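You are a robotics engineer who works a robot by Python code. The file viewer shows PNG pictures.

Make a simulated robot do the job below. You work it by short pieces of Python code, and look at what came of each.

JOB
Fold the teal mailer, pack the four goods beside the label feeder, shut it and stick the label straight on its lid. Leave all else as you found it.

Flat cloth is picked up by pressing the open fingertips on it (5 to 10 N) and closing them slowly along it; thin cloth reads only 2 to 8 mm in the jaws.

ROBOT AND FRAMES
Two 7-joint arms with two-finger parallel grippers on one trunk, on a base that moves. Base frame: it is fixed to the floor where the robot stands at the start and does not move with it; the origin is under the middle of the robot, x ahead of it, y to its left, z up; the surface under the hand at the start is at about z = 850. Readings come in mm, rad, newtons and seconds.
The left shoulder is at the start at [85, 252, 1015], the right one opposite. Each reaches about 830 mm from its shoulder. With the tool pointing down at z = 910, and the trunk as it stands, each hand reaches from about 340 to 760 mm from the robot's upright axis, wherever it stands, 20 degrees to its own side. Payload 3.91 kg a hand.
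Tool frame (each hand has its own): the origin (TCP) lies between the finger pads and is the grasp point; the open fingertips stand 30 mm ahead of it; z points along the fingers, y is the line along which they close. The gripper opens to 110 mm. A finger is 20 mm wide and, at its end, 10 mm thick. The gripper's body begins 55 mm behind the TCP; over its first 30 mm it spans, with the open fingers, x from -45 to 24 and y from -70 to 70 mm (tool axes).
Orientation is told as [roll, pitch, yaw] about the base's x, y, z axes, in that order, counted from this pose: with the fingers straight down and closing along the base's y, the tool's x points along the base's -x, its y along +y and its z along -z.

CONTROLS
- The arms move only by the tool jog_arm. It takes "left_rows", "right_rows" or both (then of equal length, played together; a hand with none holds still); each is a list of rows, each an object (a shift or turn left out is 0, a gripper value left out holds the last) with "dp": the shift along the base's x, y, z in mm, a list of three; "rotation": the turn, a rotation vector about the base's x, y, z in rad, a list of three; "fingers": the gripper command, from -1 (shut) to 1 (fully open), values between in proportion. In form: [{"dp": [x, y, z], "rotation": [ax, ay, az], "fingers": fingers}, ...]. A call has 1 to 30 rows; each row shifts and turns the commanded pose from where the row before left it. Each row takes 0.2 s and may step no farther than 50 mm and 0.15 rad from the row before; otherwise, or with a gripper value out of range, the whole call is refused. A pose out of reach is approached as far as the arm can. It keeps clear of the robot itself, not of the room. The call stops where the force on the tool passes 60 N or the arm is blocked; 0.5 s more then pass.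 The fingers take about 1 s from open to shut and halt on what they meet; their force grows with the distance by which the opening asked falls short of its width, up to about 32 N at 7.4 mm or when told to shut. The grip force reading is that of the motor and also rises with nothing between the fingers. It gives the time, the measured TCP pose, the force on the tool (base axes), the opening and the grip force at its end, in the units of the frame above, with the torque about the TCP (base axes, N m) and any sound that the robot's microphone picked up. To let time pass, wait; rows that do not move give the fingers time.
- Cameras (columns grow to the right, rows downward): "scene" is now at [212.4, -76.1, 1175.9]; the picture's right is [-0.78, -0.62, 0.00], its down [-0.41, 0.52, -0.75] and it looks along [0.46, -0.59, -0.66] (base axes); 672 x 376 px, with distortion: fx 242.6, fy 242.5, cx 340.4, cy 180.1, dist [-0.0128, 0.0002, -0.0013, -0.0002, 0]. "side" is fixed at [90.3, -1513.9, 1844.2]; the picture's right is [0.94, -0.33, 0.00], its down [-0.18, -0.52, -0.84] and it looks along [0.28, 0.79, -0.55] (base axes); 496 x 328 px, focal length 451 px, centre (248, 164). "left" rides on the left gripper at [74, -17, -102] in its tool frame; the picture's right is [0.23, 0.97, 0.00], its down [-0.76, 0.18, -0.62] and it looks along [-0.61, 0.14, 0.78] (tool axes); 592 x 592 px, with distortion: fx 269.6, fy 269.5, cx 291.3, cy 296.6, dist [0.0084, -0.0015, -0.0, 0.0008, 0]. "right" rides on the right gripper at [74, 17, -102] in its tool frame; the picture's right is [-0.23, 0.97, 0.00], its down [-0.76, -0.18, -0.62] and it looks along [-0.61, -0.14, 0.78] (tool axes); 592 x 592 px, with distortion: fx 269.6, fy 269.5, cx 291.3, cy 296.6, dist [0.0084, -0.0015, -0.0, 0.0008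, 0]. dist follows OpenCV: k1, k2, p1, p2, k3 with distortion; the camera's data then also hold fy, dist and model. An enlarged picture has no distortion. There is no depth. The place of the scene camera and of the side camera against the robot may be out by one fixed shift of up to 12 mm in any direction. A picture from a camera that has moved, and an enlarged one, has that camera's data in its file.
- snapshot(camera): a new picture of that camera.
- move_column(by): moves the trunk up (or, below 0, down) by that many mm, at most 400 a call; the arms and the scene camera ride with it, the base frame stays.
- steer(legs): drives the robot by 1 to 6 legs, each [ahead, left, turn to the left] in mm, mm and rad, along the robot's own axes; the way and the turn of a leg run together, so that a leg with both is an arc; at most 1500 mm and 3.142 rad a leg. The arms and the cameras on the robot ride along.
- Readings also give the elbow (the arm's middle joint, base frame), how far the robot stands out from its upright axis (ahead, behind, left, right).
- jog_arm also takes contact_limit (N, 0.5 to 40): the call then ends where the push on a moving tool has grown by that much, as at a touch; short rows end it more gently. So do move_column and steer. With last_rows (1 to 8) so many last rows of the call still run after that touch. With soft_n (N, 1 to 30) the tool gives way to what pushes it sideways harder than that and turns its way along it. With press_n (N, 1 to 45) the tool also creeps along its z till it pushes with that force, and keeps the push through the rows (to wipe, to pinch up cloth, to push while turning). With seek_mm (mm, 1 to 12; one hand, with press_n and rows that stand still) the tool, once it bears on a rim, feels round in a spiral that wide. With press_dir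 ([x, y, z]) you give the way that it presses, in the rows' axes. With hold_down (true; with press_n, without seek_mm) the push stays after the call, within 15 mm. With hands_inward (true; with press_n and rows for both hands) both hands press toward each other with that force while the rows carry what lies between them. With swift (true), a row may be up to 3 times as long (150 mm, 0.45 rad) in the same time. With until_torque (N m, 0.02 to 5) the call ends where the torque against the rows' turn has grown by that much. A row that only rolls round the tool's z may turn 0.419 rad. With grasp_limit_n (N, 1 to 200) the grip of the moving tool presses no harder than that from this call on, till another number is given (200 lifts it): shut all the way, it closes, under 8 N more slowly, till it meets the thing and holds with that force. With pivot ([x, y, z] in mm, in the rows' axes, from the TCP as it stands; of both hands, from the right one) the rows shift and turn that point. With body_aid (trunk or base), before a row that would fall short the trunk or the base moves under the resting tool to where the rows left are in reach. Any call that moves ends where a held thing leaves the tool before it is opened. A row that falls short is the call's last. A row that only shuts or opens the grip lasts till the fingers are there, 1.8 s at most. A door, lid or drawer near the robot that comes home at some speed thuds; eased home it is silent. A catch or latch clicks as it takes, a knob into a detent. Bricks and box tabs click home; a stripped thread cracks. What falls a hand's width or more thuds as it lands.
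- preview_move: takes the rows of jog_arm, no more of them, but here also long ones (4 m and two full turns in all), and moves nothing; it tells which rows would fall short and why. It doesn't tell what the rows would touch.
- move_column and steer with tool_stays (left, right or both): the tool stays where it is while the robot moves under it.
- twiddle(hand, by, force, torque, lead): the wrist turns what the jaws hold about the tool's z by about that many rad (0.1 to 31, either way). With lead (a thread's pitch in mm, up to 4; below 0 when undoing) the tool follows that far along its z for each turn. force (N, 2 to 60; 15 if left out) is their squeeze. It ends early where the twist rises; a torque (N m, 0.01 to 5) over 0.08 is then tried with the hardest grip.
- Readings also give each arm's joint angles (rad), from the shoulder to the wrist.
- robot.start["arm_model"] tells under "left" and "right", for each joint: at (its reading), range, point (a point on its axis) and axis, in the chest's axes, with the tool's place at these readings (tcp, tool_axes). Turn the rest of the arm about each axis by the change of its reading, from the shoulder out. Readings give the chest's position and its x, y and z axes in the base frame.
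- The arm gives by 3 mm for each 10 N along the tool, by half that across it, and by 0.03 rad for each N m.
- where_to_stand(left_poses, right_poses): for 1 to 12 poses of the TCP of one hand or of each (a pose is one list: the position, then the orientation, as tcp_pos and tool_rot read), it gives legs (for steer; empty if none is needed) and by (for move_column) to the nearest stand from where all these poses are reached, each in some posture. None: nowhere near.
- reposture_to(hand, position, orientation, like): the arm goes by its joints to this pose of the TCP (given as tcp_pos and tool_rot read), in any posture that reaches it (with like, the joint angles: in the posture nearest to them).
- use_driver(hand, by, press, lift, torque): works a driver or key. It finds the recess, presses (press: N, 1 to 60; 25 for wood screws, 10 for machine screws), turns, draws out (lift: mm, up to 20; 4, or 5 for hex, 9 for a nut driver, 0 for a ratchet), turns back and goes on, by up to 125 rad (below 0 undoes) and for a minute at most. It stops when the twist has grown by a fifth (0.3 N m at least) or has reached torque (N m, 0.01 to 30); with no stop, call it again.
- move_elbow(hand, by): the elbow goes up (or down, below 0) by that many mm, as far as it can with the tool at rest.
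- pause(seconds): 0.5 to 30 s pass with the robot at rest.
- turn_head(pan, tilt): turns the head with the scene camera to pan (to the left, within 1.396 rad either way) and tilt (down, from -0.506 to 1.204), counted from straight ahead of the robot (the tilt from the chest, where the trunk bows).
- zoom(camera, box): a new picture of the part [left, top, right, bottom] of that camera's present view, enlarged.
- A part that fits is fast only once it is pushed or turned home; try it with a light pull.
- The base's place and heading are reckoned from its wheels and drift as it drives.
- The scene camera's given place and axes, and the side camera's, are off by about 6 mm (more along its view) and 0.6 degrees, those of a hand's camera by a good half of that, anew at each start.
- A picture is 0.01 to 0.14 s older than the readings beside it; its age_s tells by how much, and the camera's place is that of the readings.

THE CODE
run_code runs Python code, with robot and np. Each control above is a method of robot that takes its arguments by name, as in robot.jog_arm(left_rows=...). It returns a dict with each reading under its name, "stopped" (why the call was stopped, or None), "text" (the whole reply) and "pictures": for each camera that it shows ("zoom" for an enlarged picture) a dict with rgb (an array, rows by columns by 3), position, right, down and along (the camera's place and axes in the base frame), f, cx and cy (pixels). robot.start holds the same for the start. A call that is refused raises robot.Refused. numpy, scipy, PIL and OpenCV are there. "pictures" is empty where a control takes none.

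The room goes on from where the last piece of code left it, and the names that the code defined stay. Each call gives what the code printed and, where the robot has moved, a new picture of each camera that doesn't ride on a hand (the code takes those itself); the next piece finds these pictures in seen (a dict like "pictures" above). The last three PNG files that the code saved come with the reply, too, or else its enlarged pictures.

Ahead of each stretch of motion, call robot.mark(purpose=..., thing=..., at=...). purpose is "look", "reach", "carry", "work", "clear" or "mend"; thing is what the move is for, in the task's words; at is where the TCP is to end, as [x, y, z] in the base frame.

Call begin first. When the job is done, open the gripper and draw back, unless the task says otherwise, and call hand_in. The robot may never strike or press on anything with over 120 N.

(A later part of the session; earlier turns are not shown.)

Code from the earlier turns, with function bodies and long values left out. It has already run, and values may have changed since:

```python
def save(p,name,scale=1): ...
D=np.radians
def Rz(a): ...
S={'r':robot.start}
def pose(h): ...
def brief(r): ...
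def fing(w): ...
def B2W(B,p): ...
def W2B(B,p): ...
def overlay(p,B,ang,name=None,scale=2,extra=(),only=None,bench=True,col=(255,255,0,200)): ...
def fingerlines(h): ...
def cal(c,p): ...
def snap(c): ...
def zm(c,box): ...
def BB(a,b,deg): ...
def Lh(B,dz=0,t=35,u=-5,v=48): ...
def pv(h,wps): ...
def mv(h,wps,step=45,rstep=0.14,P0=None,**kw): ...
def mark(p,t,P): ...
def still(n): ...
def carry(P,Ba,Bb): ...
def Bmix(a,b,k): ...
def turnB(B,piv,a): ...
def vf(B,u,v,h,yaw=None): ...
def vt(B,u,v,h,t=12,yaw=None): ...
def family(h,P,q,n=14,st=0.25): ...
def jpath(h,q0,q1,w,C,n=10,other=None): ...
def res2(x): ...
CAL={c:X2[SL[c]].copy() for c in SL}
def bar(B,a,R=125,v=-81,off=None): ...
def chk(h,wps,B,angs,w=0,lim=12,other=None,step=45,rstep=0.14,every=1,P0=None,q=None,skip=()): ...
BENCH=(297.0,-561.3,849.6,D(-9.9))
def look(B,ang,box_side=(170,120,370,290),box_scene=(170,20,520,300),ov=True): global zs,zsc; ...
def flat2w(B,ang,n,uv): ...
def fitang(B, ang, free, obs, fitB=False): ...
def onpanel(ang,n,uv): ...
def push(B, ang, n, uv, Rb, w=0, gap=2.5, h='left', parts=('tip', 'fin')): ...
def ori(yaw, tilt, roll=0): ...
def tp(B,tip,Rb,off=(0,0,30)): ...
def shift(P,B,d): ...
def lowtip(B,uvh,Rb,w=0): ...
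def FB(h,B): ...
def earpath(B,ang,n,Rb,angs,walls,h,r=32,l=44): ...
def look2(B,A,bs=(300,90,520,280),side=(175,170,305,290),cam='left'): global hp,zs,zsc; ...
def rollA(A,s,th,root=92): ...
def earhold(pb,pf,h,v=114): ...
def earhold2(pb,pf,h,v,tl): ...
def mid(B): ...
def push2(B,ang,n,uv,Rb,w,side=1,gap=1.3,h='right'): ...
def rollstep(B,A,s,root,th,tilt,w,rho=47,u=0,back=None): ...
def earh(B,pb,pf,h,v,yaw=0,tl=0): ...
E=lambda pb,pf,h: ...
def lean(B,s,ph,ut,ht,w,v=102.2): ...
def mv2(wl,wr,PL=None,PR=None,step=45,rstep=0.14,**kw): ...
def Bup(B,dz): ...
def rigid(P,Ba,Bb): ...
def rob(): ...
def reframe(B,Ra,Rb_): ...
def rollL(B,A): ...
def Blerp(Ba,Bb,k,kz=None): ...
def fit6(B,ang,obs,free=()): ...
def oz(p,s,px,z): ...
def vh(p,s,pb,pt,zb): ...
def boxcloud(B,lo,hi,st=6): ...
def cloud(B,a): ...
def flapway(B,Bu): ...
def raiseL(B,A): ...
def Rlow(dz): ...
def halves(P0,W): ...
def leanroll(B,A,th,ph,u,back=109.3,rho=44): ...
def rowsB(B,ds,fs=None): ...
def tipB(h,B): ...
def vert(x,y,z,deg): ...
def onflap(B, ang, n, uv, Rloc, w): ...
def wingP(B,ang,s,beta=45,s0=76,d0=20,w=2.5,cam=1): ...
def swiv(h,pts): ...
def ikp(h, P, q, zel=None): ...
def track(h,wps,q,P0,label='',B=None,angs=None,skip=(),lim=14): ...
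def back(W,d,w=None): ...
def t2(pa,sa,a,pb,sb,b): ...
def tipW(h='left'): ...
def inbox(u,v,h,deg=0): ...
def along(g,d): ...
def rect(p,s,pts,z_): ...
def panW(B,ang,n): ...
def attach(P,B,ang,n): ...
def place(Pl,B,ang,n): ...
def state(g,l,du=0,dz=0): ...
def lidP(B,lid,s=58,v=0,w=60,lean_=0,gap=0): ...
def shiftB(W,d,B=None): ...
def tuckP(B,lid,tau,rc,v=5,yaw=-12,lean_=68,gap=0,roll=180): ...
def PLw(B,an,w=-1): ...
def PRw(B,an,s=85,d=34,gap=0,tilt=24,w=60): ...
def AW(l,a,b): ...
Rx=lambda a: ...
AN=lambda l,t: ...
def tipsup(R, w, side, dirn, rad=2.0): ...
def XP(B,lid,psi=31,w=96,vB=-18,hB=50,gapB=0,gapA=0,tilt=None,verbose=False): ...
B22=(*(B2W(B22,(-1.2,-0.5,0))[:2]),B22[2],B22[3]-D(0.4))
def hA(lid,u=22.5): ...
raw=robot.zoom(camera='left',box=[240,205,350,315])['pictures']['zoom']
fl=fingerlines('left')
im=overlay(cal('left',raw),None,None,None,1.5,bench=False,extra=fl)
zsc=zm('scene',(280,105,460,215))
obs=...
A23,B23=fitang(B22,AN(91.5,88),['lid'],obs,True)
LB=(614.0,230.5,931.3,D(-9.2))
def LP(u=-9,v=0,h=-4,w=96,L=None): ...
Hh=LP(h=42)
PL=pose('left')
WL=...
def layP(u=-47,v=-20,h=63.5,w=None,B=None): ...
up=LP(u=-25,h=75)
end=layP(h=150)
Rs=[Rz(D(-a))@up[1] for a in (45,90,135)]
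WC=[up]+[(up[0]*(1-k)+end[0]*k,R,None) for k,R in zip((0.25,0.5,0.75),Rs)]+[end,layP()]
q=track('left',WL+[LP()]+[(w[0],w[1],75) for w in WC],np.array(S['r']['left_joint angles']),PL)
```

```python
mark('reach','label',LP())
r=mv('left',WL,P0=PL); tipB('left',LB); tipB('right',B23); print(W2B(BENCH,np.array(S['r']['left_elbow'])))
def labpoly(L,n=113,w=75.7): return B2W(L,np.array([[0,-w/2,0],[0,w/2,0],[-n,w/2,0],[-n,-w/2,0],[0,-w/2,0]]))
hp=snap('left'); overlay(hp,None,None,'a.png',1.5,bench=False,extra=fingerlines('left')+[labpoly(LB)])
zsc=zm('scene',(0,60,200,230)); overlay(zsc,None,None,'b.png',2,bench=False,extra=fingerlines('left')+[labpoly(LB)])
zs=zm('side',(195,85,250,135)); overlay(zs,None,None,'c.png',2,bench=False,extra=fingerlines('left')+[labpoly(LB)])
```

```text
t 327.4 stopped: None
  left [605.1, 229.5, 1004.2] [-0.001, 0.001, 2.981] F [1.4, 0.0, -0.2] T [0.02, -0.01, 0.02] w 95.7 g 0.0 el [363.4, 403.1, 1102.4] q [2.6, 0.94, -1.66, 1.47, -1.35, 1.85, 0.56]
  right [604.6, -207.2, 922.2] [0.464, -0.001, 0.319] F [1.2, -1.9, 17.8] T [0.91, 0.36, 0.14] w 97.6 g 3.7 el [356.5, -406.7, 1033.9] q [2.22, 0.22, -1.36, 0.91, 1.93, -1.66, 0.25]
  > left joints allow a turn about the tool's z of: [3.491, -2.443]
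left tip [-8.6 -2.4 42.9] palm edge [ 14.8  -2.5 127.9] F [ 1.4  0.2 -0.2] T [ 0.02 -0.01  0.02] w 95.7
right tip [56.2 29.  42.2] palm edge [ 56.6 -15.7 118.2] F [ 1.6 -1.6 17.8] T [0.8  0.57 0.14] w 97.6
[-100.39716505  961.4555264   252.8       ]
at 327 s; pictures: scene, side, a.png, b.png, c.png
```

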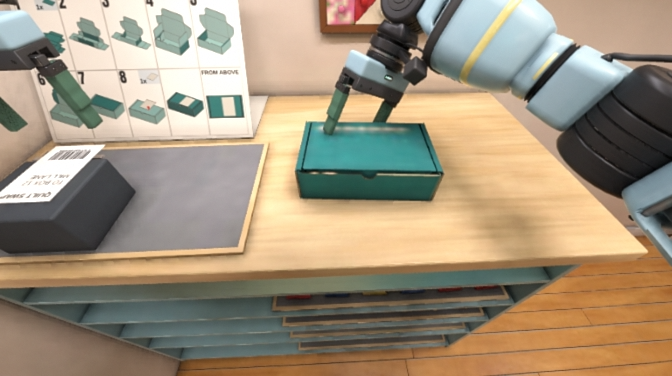

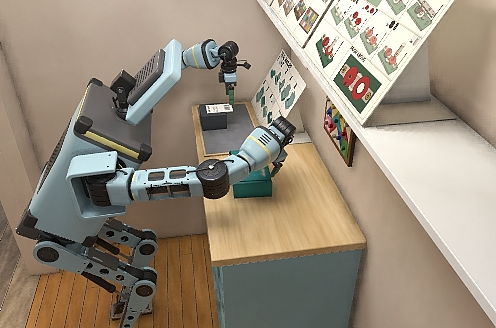

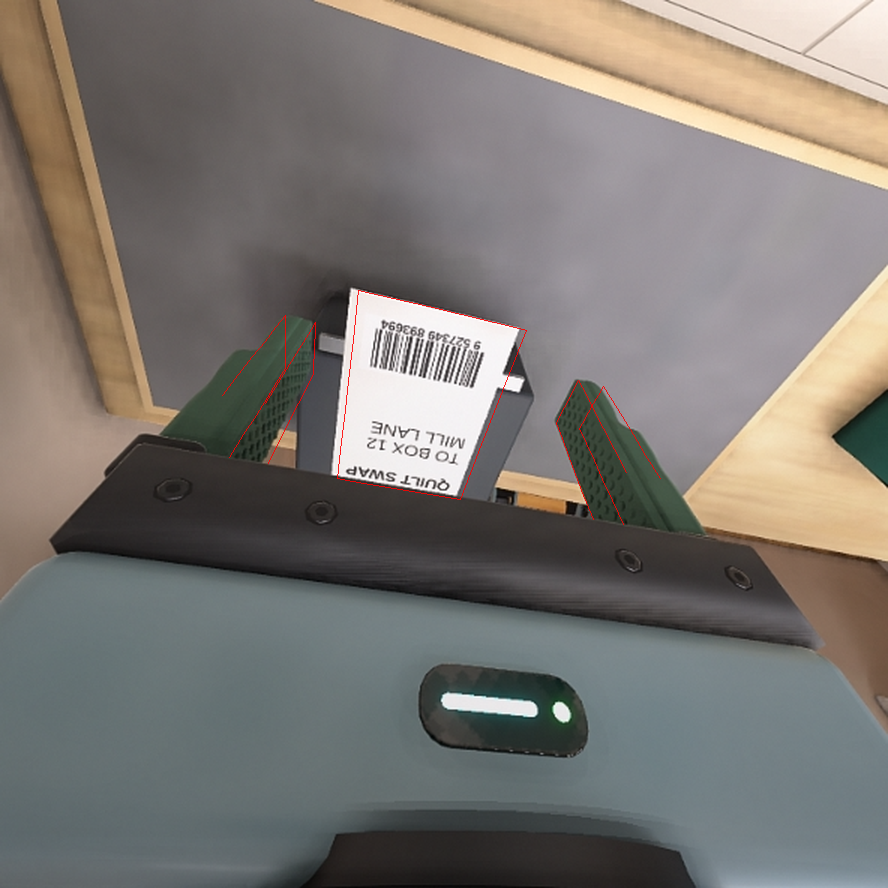

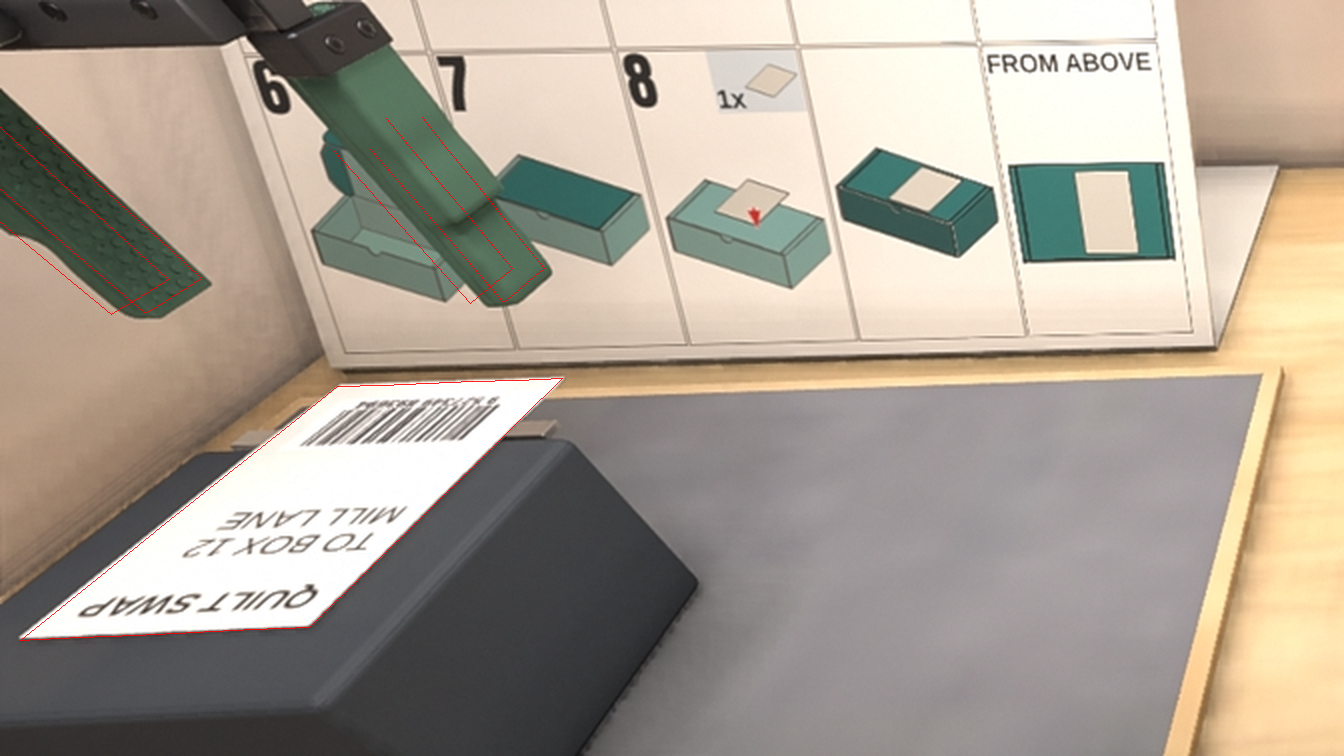

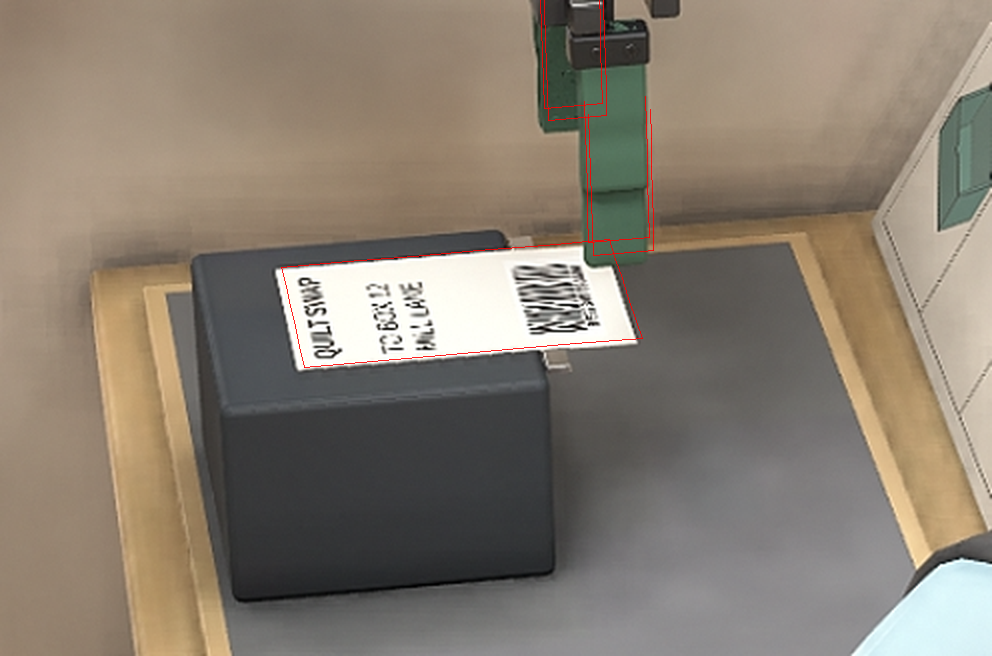

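```python
hz=zm('left',(180,160,420,345)); save(hz,'a.png',2)
```

```text
at 327 s; pictures: a.png
```

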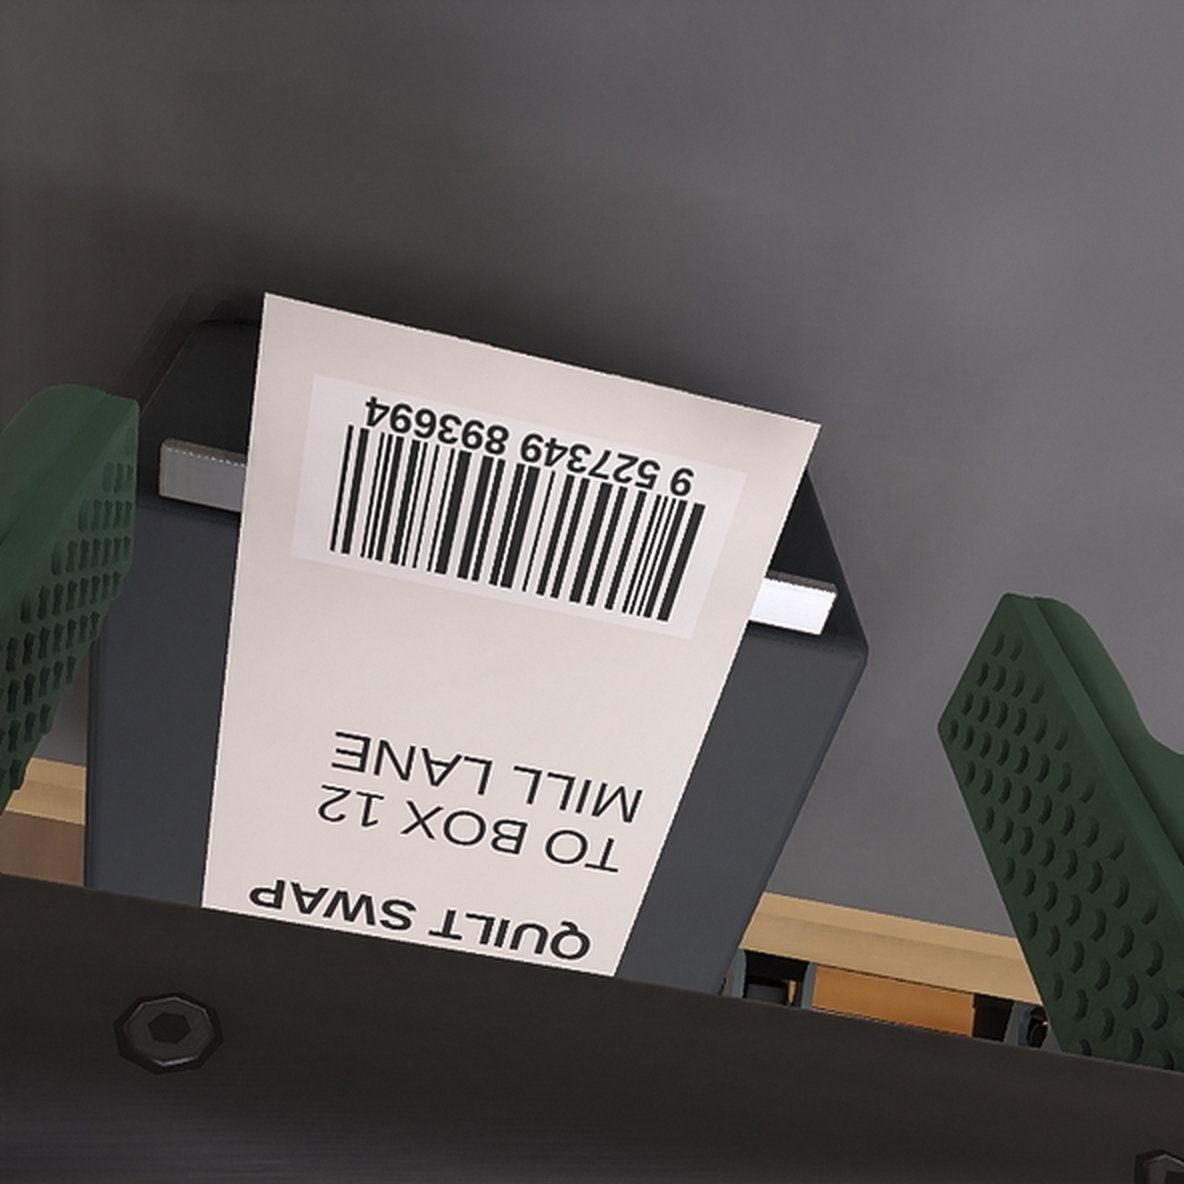

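```python
for z in (930,931.3,932.5):
    pts={'FL':(265,292),'FR':(821,423),'Lside':(202,905),'Rside':(613,975),'barL':(163,447),'barR':(835,592)}
    o={k:W2B(LB,oz(hz,2,v,z)).round(1) for k,v in pts.items()}; print(z,o,'w',np.linalg.norm(o['FL']-o['FR']).round(1))
zt=pose('left')[0][2]-30
for k,v in {'Lf front':(139,402),'Lf back':(133,560),'Rf front':(1008,594),'Rf back':(937,728)}.items(): print(k,W2B(LB,oz(hz,2,v,zt)).round(1))
print(t2(hz,2,(265,292),zsc,2,(337,386)),t2(hz,2,(821,423),zsc,2,(563,377)))
```

```text
930 {'FL': array([-0.3, 41.2, -1.3]), 'FR': array([ -0.2, -35. ,  -1.3]), 'Lside': array([-111.4,   41.7,   -1.3]), 'Rside': array([-111.3,  -35. ,   -1.3]), 'barL': array([-24.8,  53. ,  -1.3]), 'barR': array([-24.6, -46.3,  -1.3])} w 76.2
931.3 {'FL': array([ 0.2, 41. ,  0. ]), 'FR': array([  0.2, -34.6,   0. ]), 'Lside': array([-110.2,   41.5,    0. ]), 'Rside': array([-110. ,  -34.6,    0. ]), 'barL': array([-24.1,  52.7,   0. ]), 'barR': array([-23.9, -45.8,   0. ])} w 75.6
932.5 {'FL': array([ 0.6, 40.8,  1.2]), 'FR': array([  0.6, -34.3,   1.2]), 'Lside': array([-109. ,   41.3,    1.2]), 'Rside': array([-108.8,  -34.2,    1.2]), 'barL': array([-23.5,  52.5,   1.2]), 'barR': array([-23.4, -45.4,   1.2])} w 75.1
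Lf front [ 1.5 46.5 42.9]
Lf back [-17.   46.4  42.9]
Rf front [  1.5 -49.5  42.9]
Rf back [-17.4 -49.2  42.9]
(array([621.3, 270.2, 930.8]), array([1., 1.])) (array([609.2, 195.2, 930.7]), array([1.3, 1.3]))
at 327 s; pictures: none, as the robot has not moved
```

```python
LB=(*(B2W(LB,(-0.5,2.3,0))[:2]),931.0,LB[3]-D(0.1))
PL=pose('left'); G=LP(u=-9.8,h=-4.8,w=86)
r=mv('left',[(*LP(u=-9,h=12,w=88),20),(*G,8)],P0=PL); tipB('left',LB)
hz=zm('left',(170,150,430,350)); save(hz,'a.png',2)
zs=zm('side',(210,95,245,125)); overlay(zs,None,None,'c.png',2,bench=False,extra=fingerlines('left')+[labpoly(LB)])
zsc=zm('scene',(20,110,140,190)); overlay(zsc,None,None,'b.png',2,bench=False,extra=fingerlines('left')+[labpoly(LB)])
```

```text
t 329.6 stopped: None
  left [605.5, 236.7, 955.2] [-0.001, 0.0, 2.982] F [-0.4, -0.3, -0.1] T [0.01, 0.0, 0.01] w 85.9 g 0.0 el [361.7, 415.2, 1080.1] q [2.52, 0.99, -1.67, 1.54, -1.39, 1.77, 0.56]
  right [604.6, -207.2, 922.2] [0.464, -0.001, 0.319] F [1.1, -3.5, 17.5] T [0.94, 0.37, 0.15] w 97.6 g 4.2 el [356.5, -406.7, 1033.9] q [2.22, 0.22, -1.36, 0.91, 1.93, -1.66, 0.25]
  > left joints allow a turn about the tool's z of: [3.491, -2.443]
left tip [-8.9  2.5 -5.8] palm edge [14.6  2.5 79.2] F [-0.3 -0.4 -0.1] T [0.01 0.   0.01] w 85.9
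at 330 s; pictures: scene, side, a.png, c.png, b.png
```

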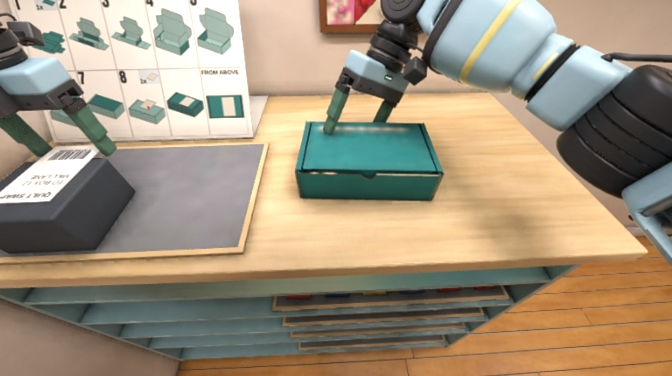

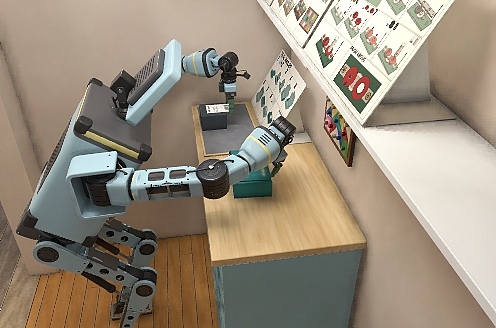

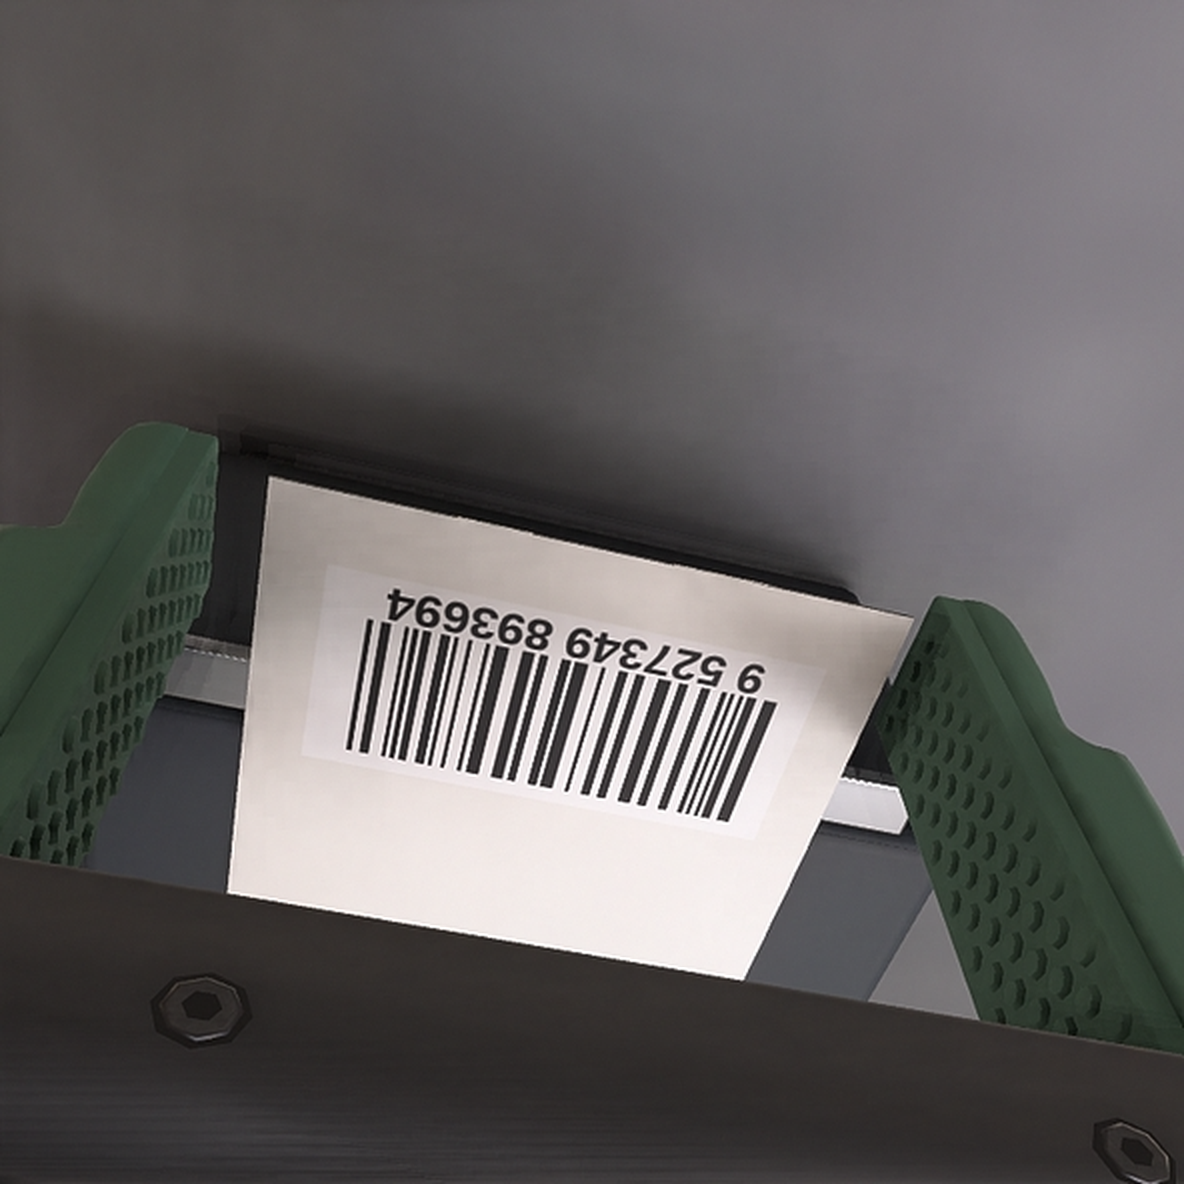

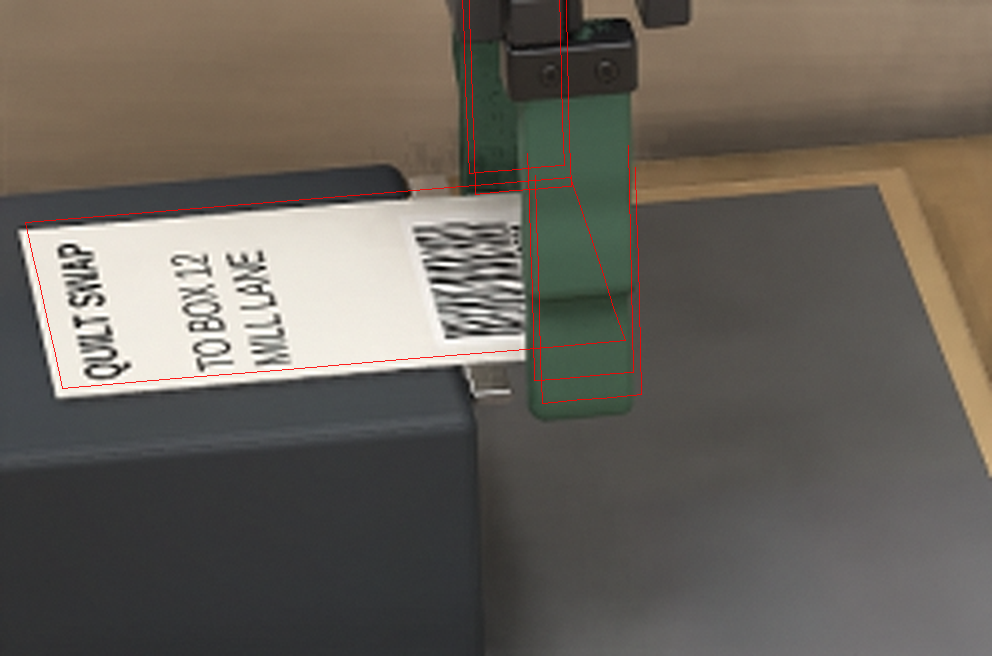

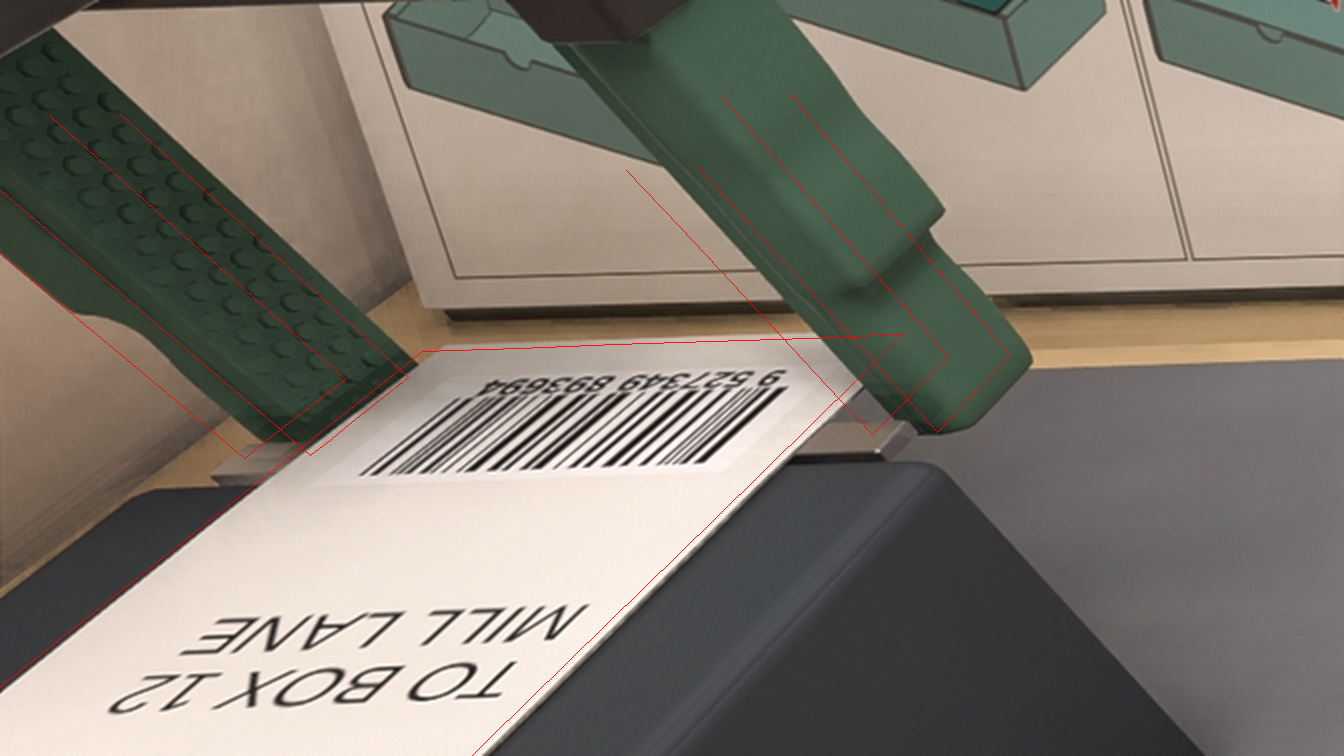

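```python
zt=pose('left')[0][2]-30
a=W2B(LB,oz(hz,2,(269,477),931)); b=W2B(LB,oz(hz,2,(914,618),931)); c=W2B(LB,oz(hz,2,(218,437),zt)); d=W2B(LB,oz(hz,2,(938,596),zt))
print(a.round(1),b.round(1),c.round(1),d.round(1),'label w',(a[1]-b[1]).round(1),'jaw',(c[1]-d[1]).round(1)); off=(a[1]+b[1]-c[1]-d[1])/2; print('off',off)
PL=pose('left'); G2=(PL[0]+Rz(LB[3])@[-0.6,off,0.4],PL[1])
r=mv('left',[(*G2,80),(*G2,80)],P0=PL); tipB('left',LB)
hz=zm('left',(170,150,430,350)); save(hz,'a.png',2)
```

```text
[ 1.4 38.5  0. ] [  1.5 -36.2   0. ] [ 2.  45.3 -5.8] [  2.2 -40.4  -5.8] label w 74.7 jaw 85.6
off -1.2755219368814004
t 330.1 stopped: None
  left [604.8, 235.2, 955.6] [-0.001, 0.002, 2.984] F [-0.3, 0.0, 0.1] T [-0.01, 0.0, 0.0] w 79.9 g 0.0 el [362.9, 417.2, 1081.2] q [2.52, 1.0, -1.67, 1.54, -1.39, 1.76, 0.57]
  right [604.6, -207.2, 922.2] [0.464, -0.001, 0.319] F [0.7, -1.7, 18.8] T [0.89, 0.36, 0.13] w 97.6 g 4.1 el [356.5, -406.7, 1033.9] q [2.22, 0.22, -1.36, 0.91, 1.93, -1.66, 0.25]
  > left joints allow a turn about the tool's z of: [3.491, -2.443]
left tip [-9.3  0.9 -5.4] palm edge [14.1  0.9 79.6] F [-0.3 -0.   0.1] T [-0.01 -0.    0.  ] w 79.9
at 330 s; pictures: scene, side, a.png
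```

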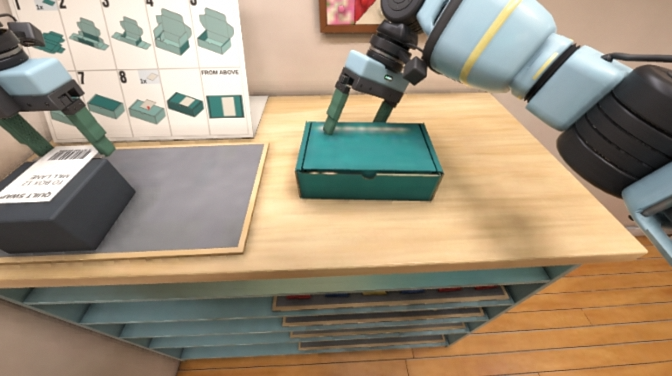

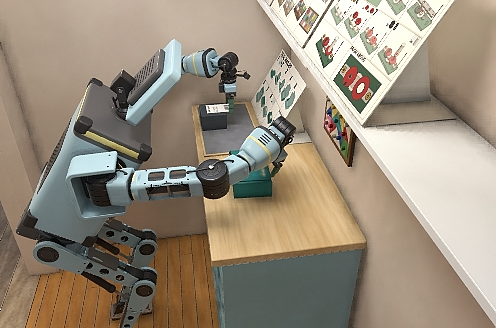

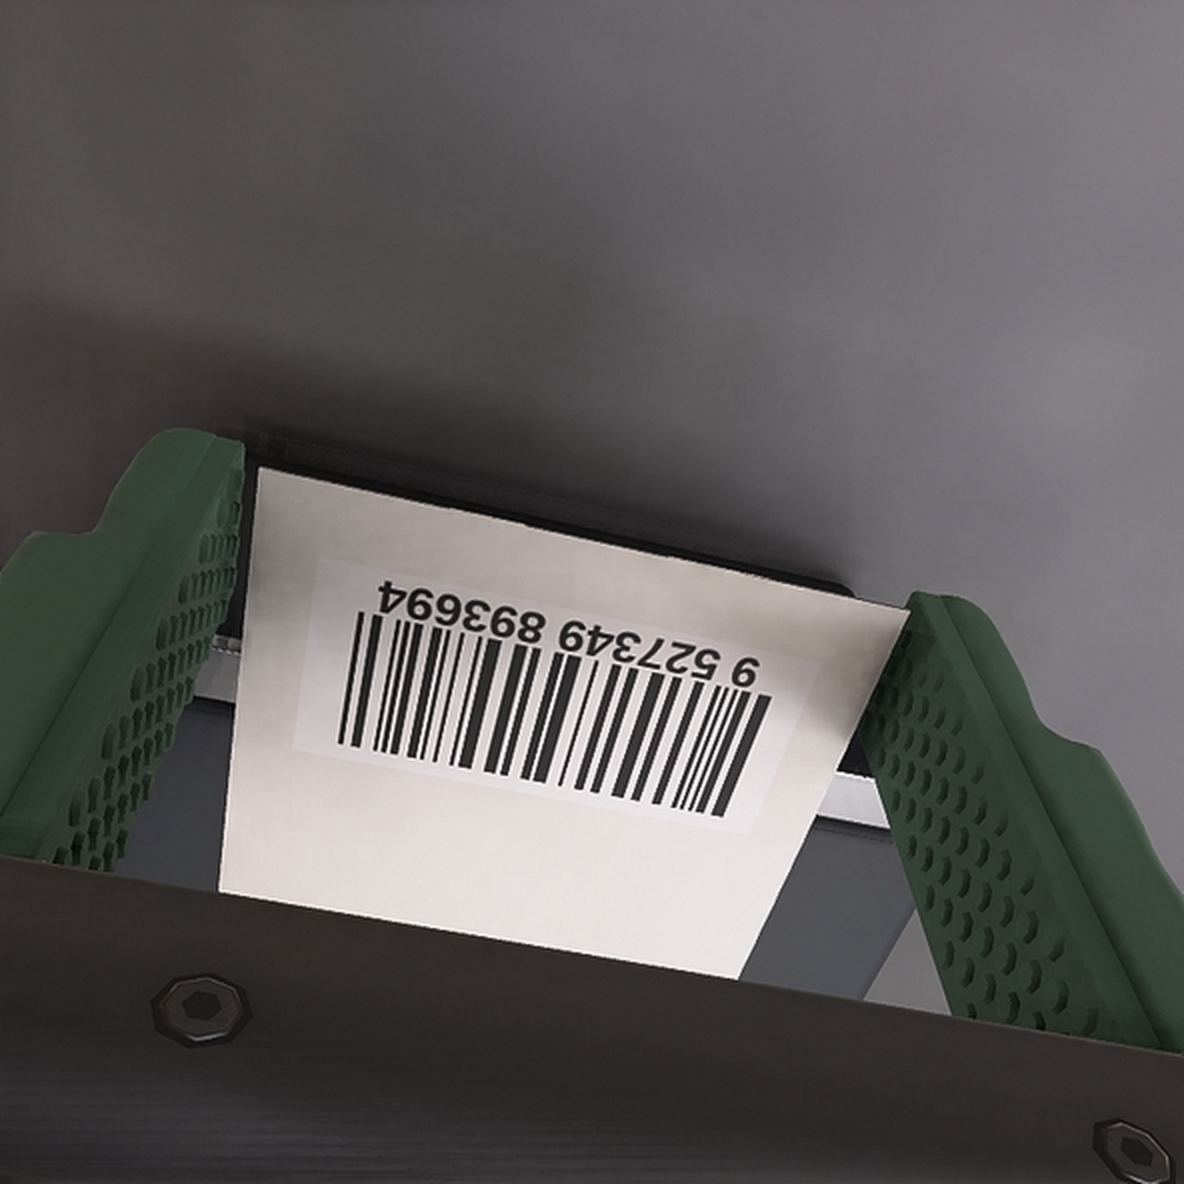

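```python
r=brief(robot.jog_arm(left_rows=[{'dp':[0,0,0],'fingers':fing(74.0)}]+still(2),grasp_limit_n=10)); tipB('left',LB)
hz=zm('left',(170,150,430,350)); save(hz,'a.png',2)
zsc=zm('scene',(20,120,130,182)); save(zsc,'b.png',2)
zs=zm('side',(218,98,240,118)); save(zs,'c.png',2)
```

```text
t 331.1 stopped: None
  left [604.8, 235.9, 955.7] [0.0, 0.001, 2.982] F [0.2, 1.2, 0.2] T [0.01, 0.01, 0.02] w 75.5 g 6.4 el [362.9, 417.2, 1081.2] q [2.52, 1.0, -1.67, 1.54, -1.39, 1.76, 0.57]
  right [604.6, -207.2, 922.2] [0.464, -0.001, 0.319] F [0.9, -3.2, 18.4] T [0.88, 0.39, 0.16] w 97.6 g 4.0 el [356.5, -406.7, 1033.9] q [2.22, 0.22, -1.36, 0.91, 1.93, -1.66, 0.25]
  > left joints allow a turn about the tool's z of: [3.491, -2.443]
left tip [-9.4  1.5 -5.3] palm edge [14.   1.6 79.7] F [0.  1.2 0.2] T [0.01 0.01 0.02] w 75.5
at 331 s; pictures: scene, side, a.png, b.png, c.png
```

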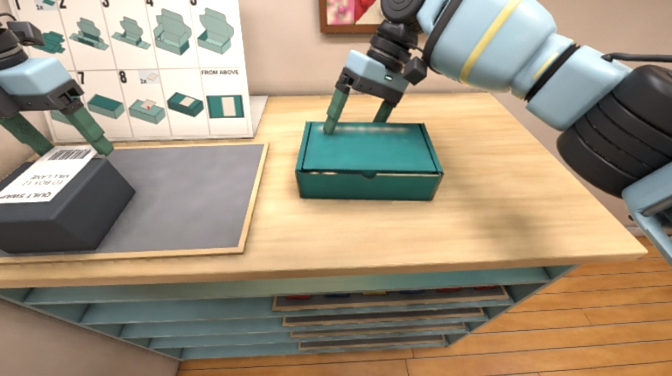

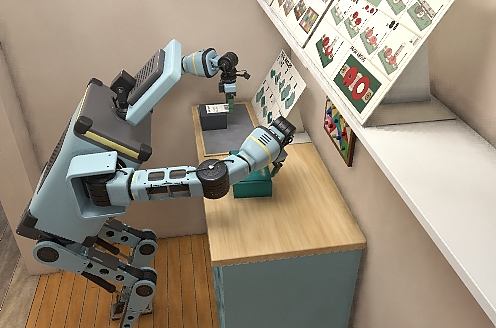

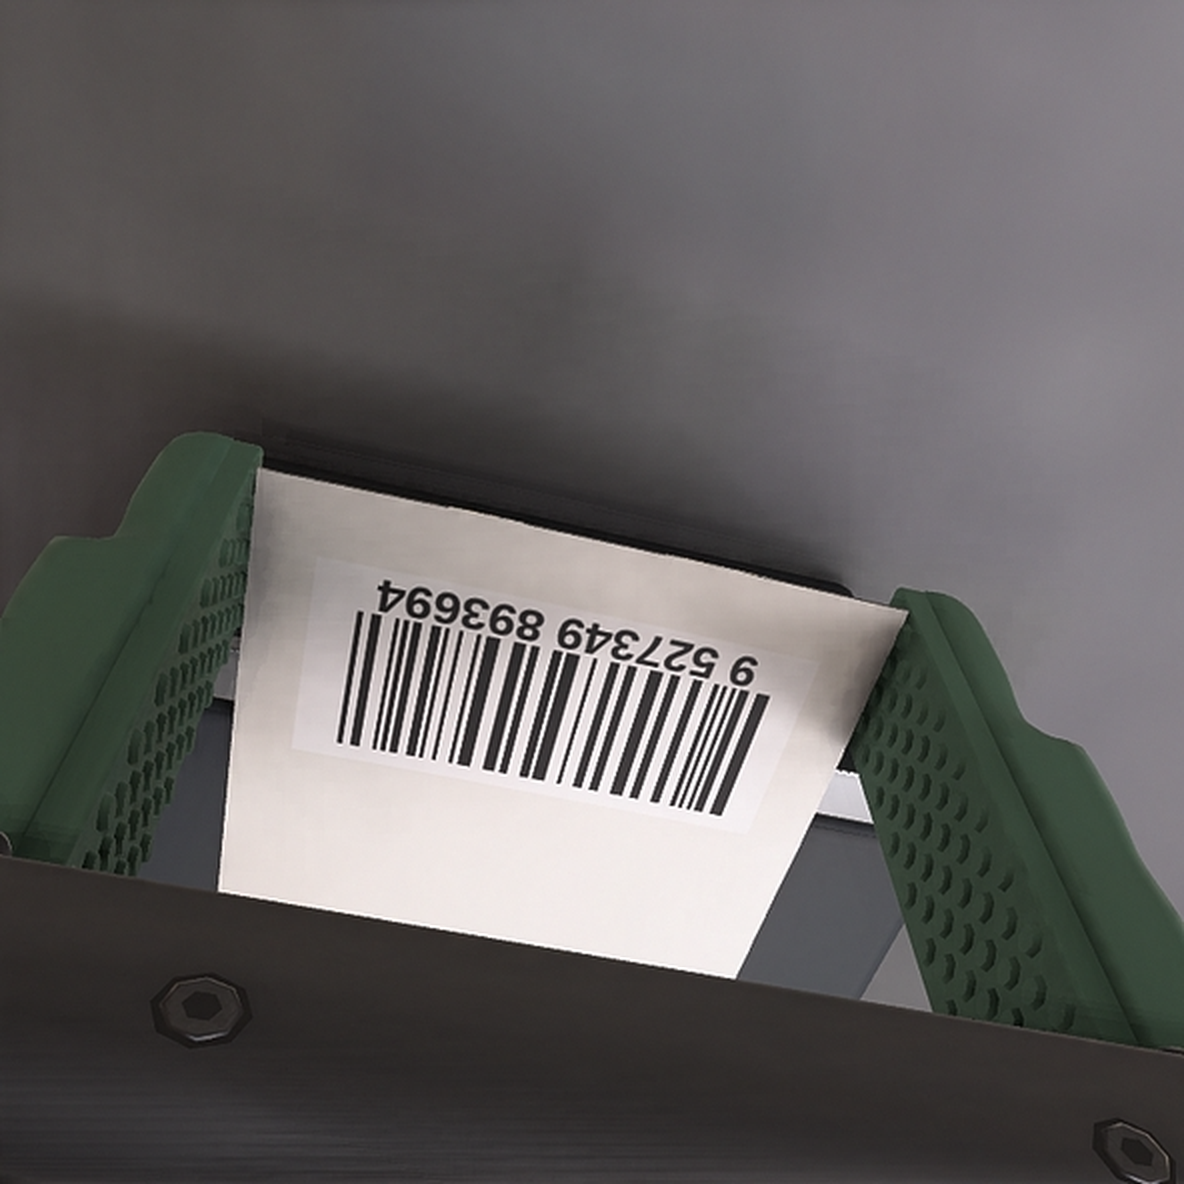

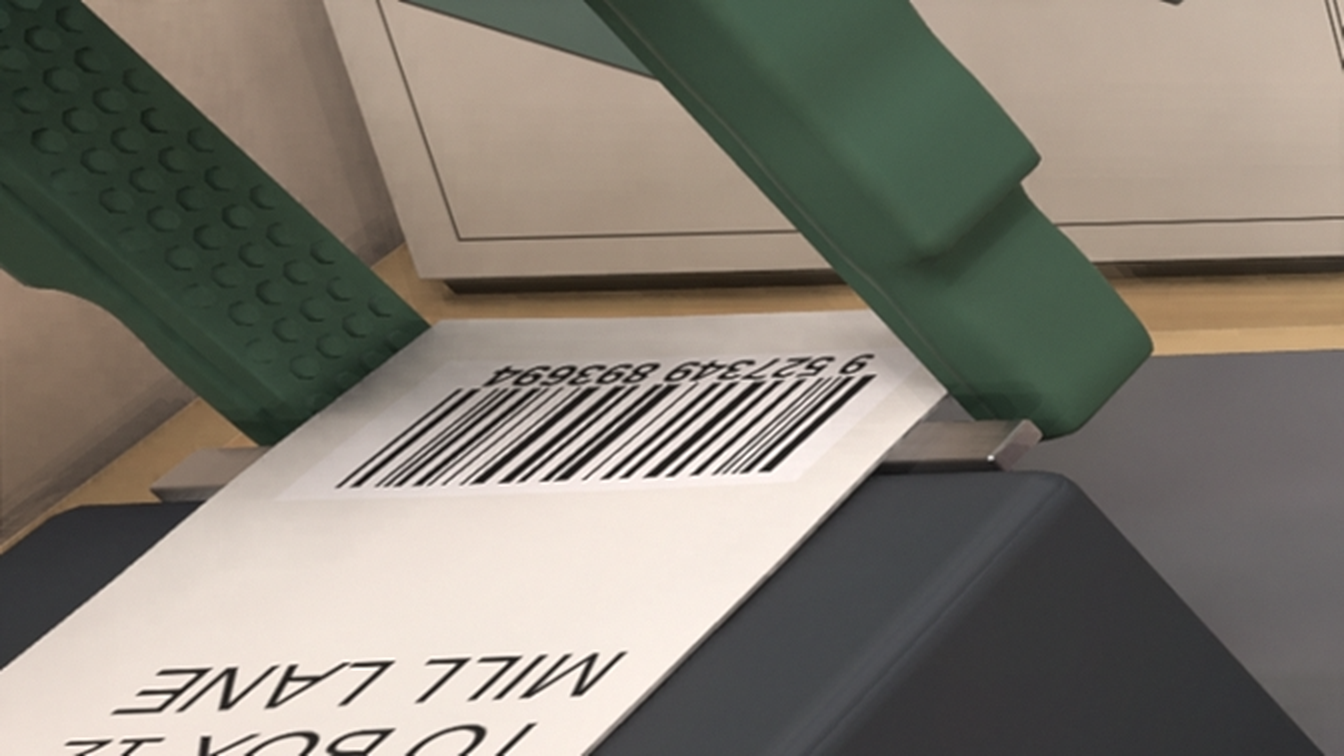

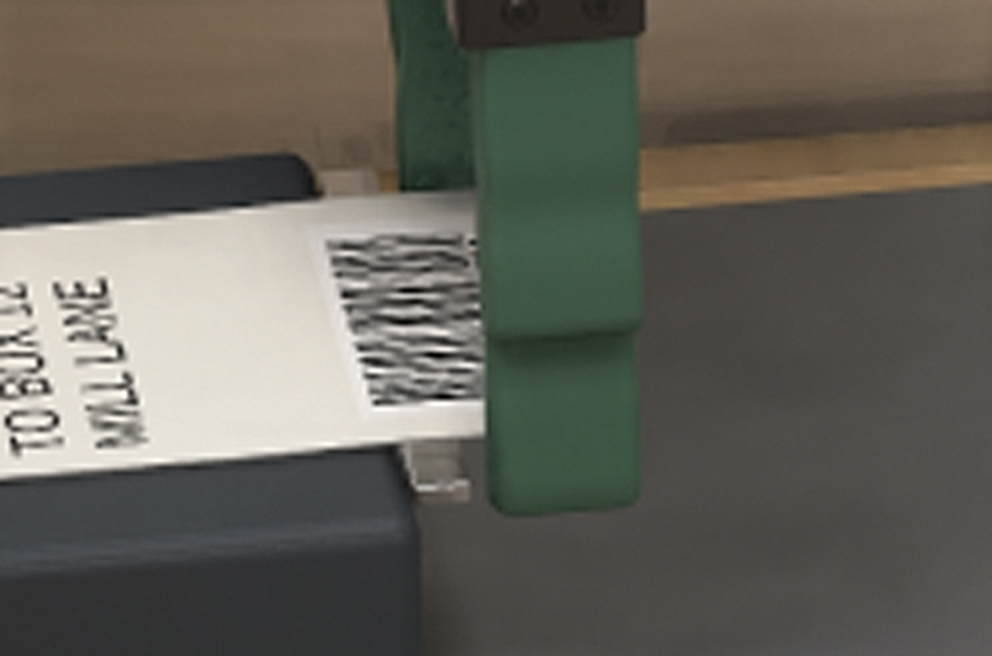

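```python
mark('carry','label',layP())
r=brief(robot.jog_arm(left_rows=rowsB(LB,[(0,0,3),(0,0,3),(-0.5,0,4),(-1,0,5)]),contact_limit=5)); tipB('left',LB)
hz=zm('left',(170,150,430,350)); save(hz,'a.png',1.5)
zsc=zm('scene',(0,100,170,215)); save(zsc,'b.png',2)
zs=zm('side',(195,90,245,130)); save(zs,'c.png',2)
```

```text
t 332.5 stopped: stopped in row 4 (left hand): the held thing left the tool; the commanded pose is now the measured one
  left [602.9, 235.3, 964.8] [-0.001, 0.001, 2.981] F [0.6, 1.2, 0.7] T [0.0, -0.01, -0.03] w 74.7 g 1.9 el [361.6, 414.1, 1082.1] q [2.53, 0.99, -1.66, 1.53, -1.38, 1.78, 0.57]
  right [604.6, -207.2, 922.2] [0.464, -0.001, 0.319] F [1.1, -2.9, 18.8] T [0.87, 0.36, 0.14] w 97.6 g 4.3 el [356.5, -406.7, 1033.9] q [2.22, 0.22, -1.36, 0.91, 1.93, -1.66, 0.25]
  > left joints allow a turn about the tool's z of: [3.491, -2.443]
  > stopped in row 4 (left hand): the held thing left the tool; the commanded pose is now the measured one
left tip [-11.2   0.7   3.8] palm edge [12.2  0.6 88.8] F [0.4 1.3 0.7] T [ 0.   -0.01 -0.03] w 74.7
at 332 s; pictures: scene, side, a.png, b.png, c.png
```

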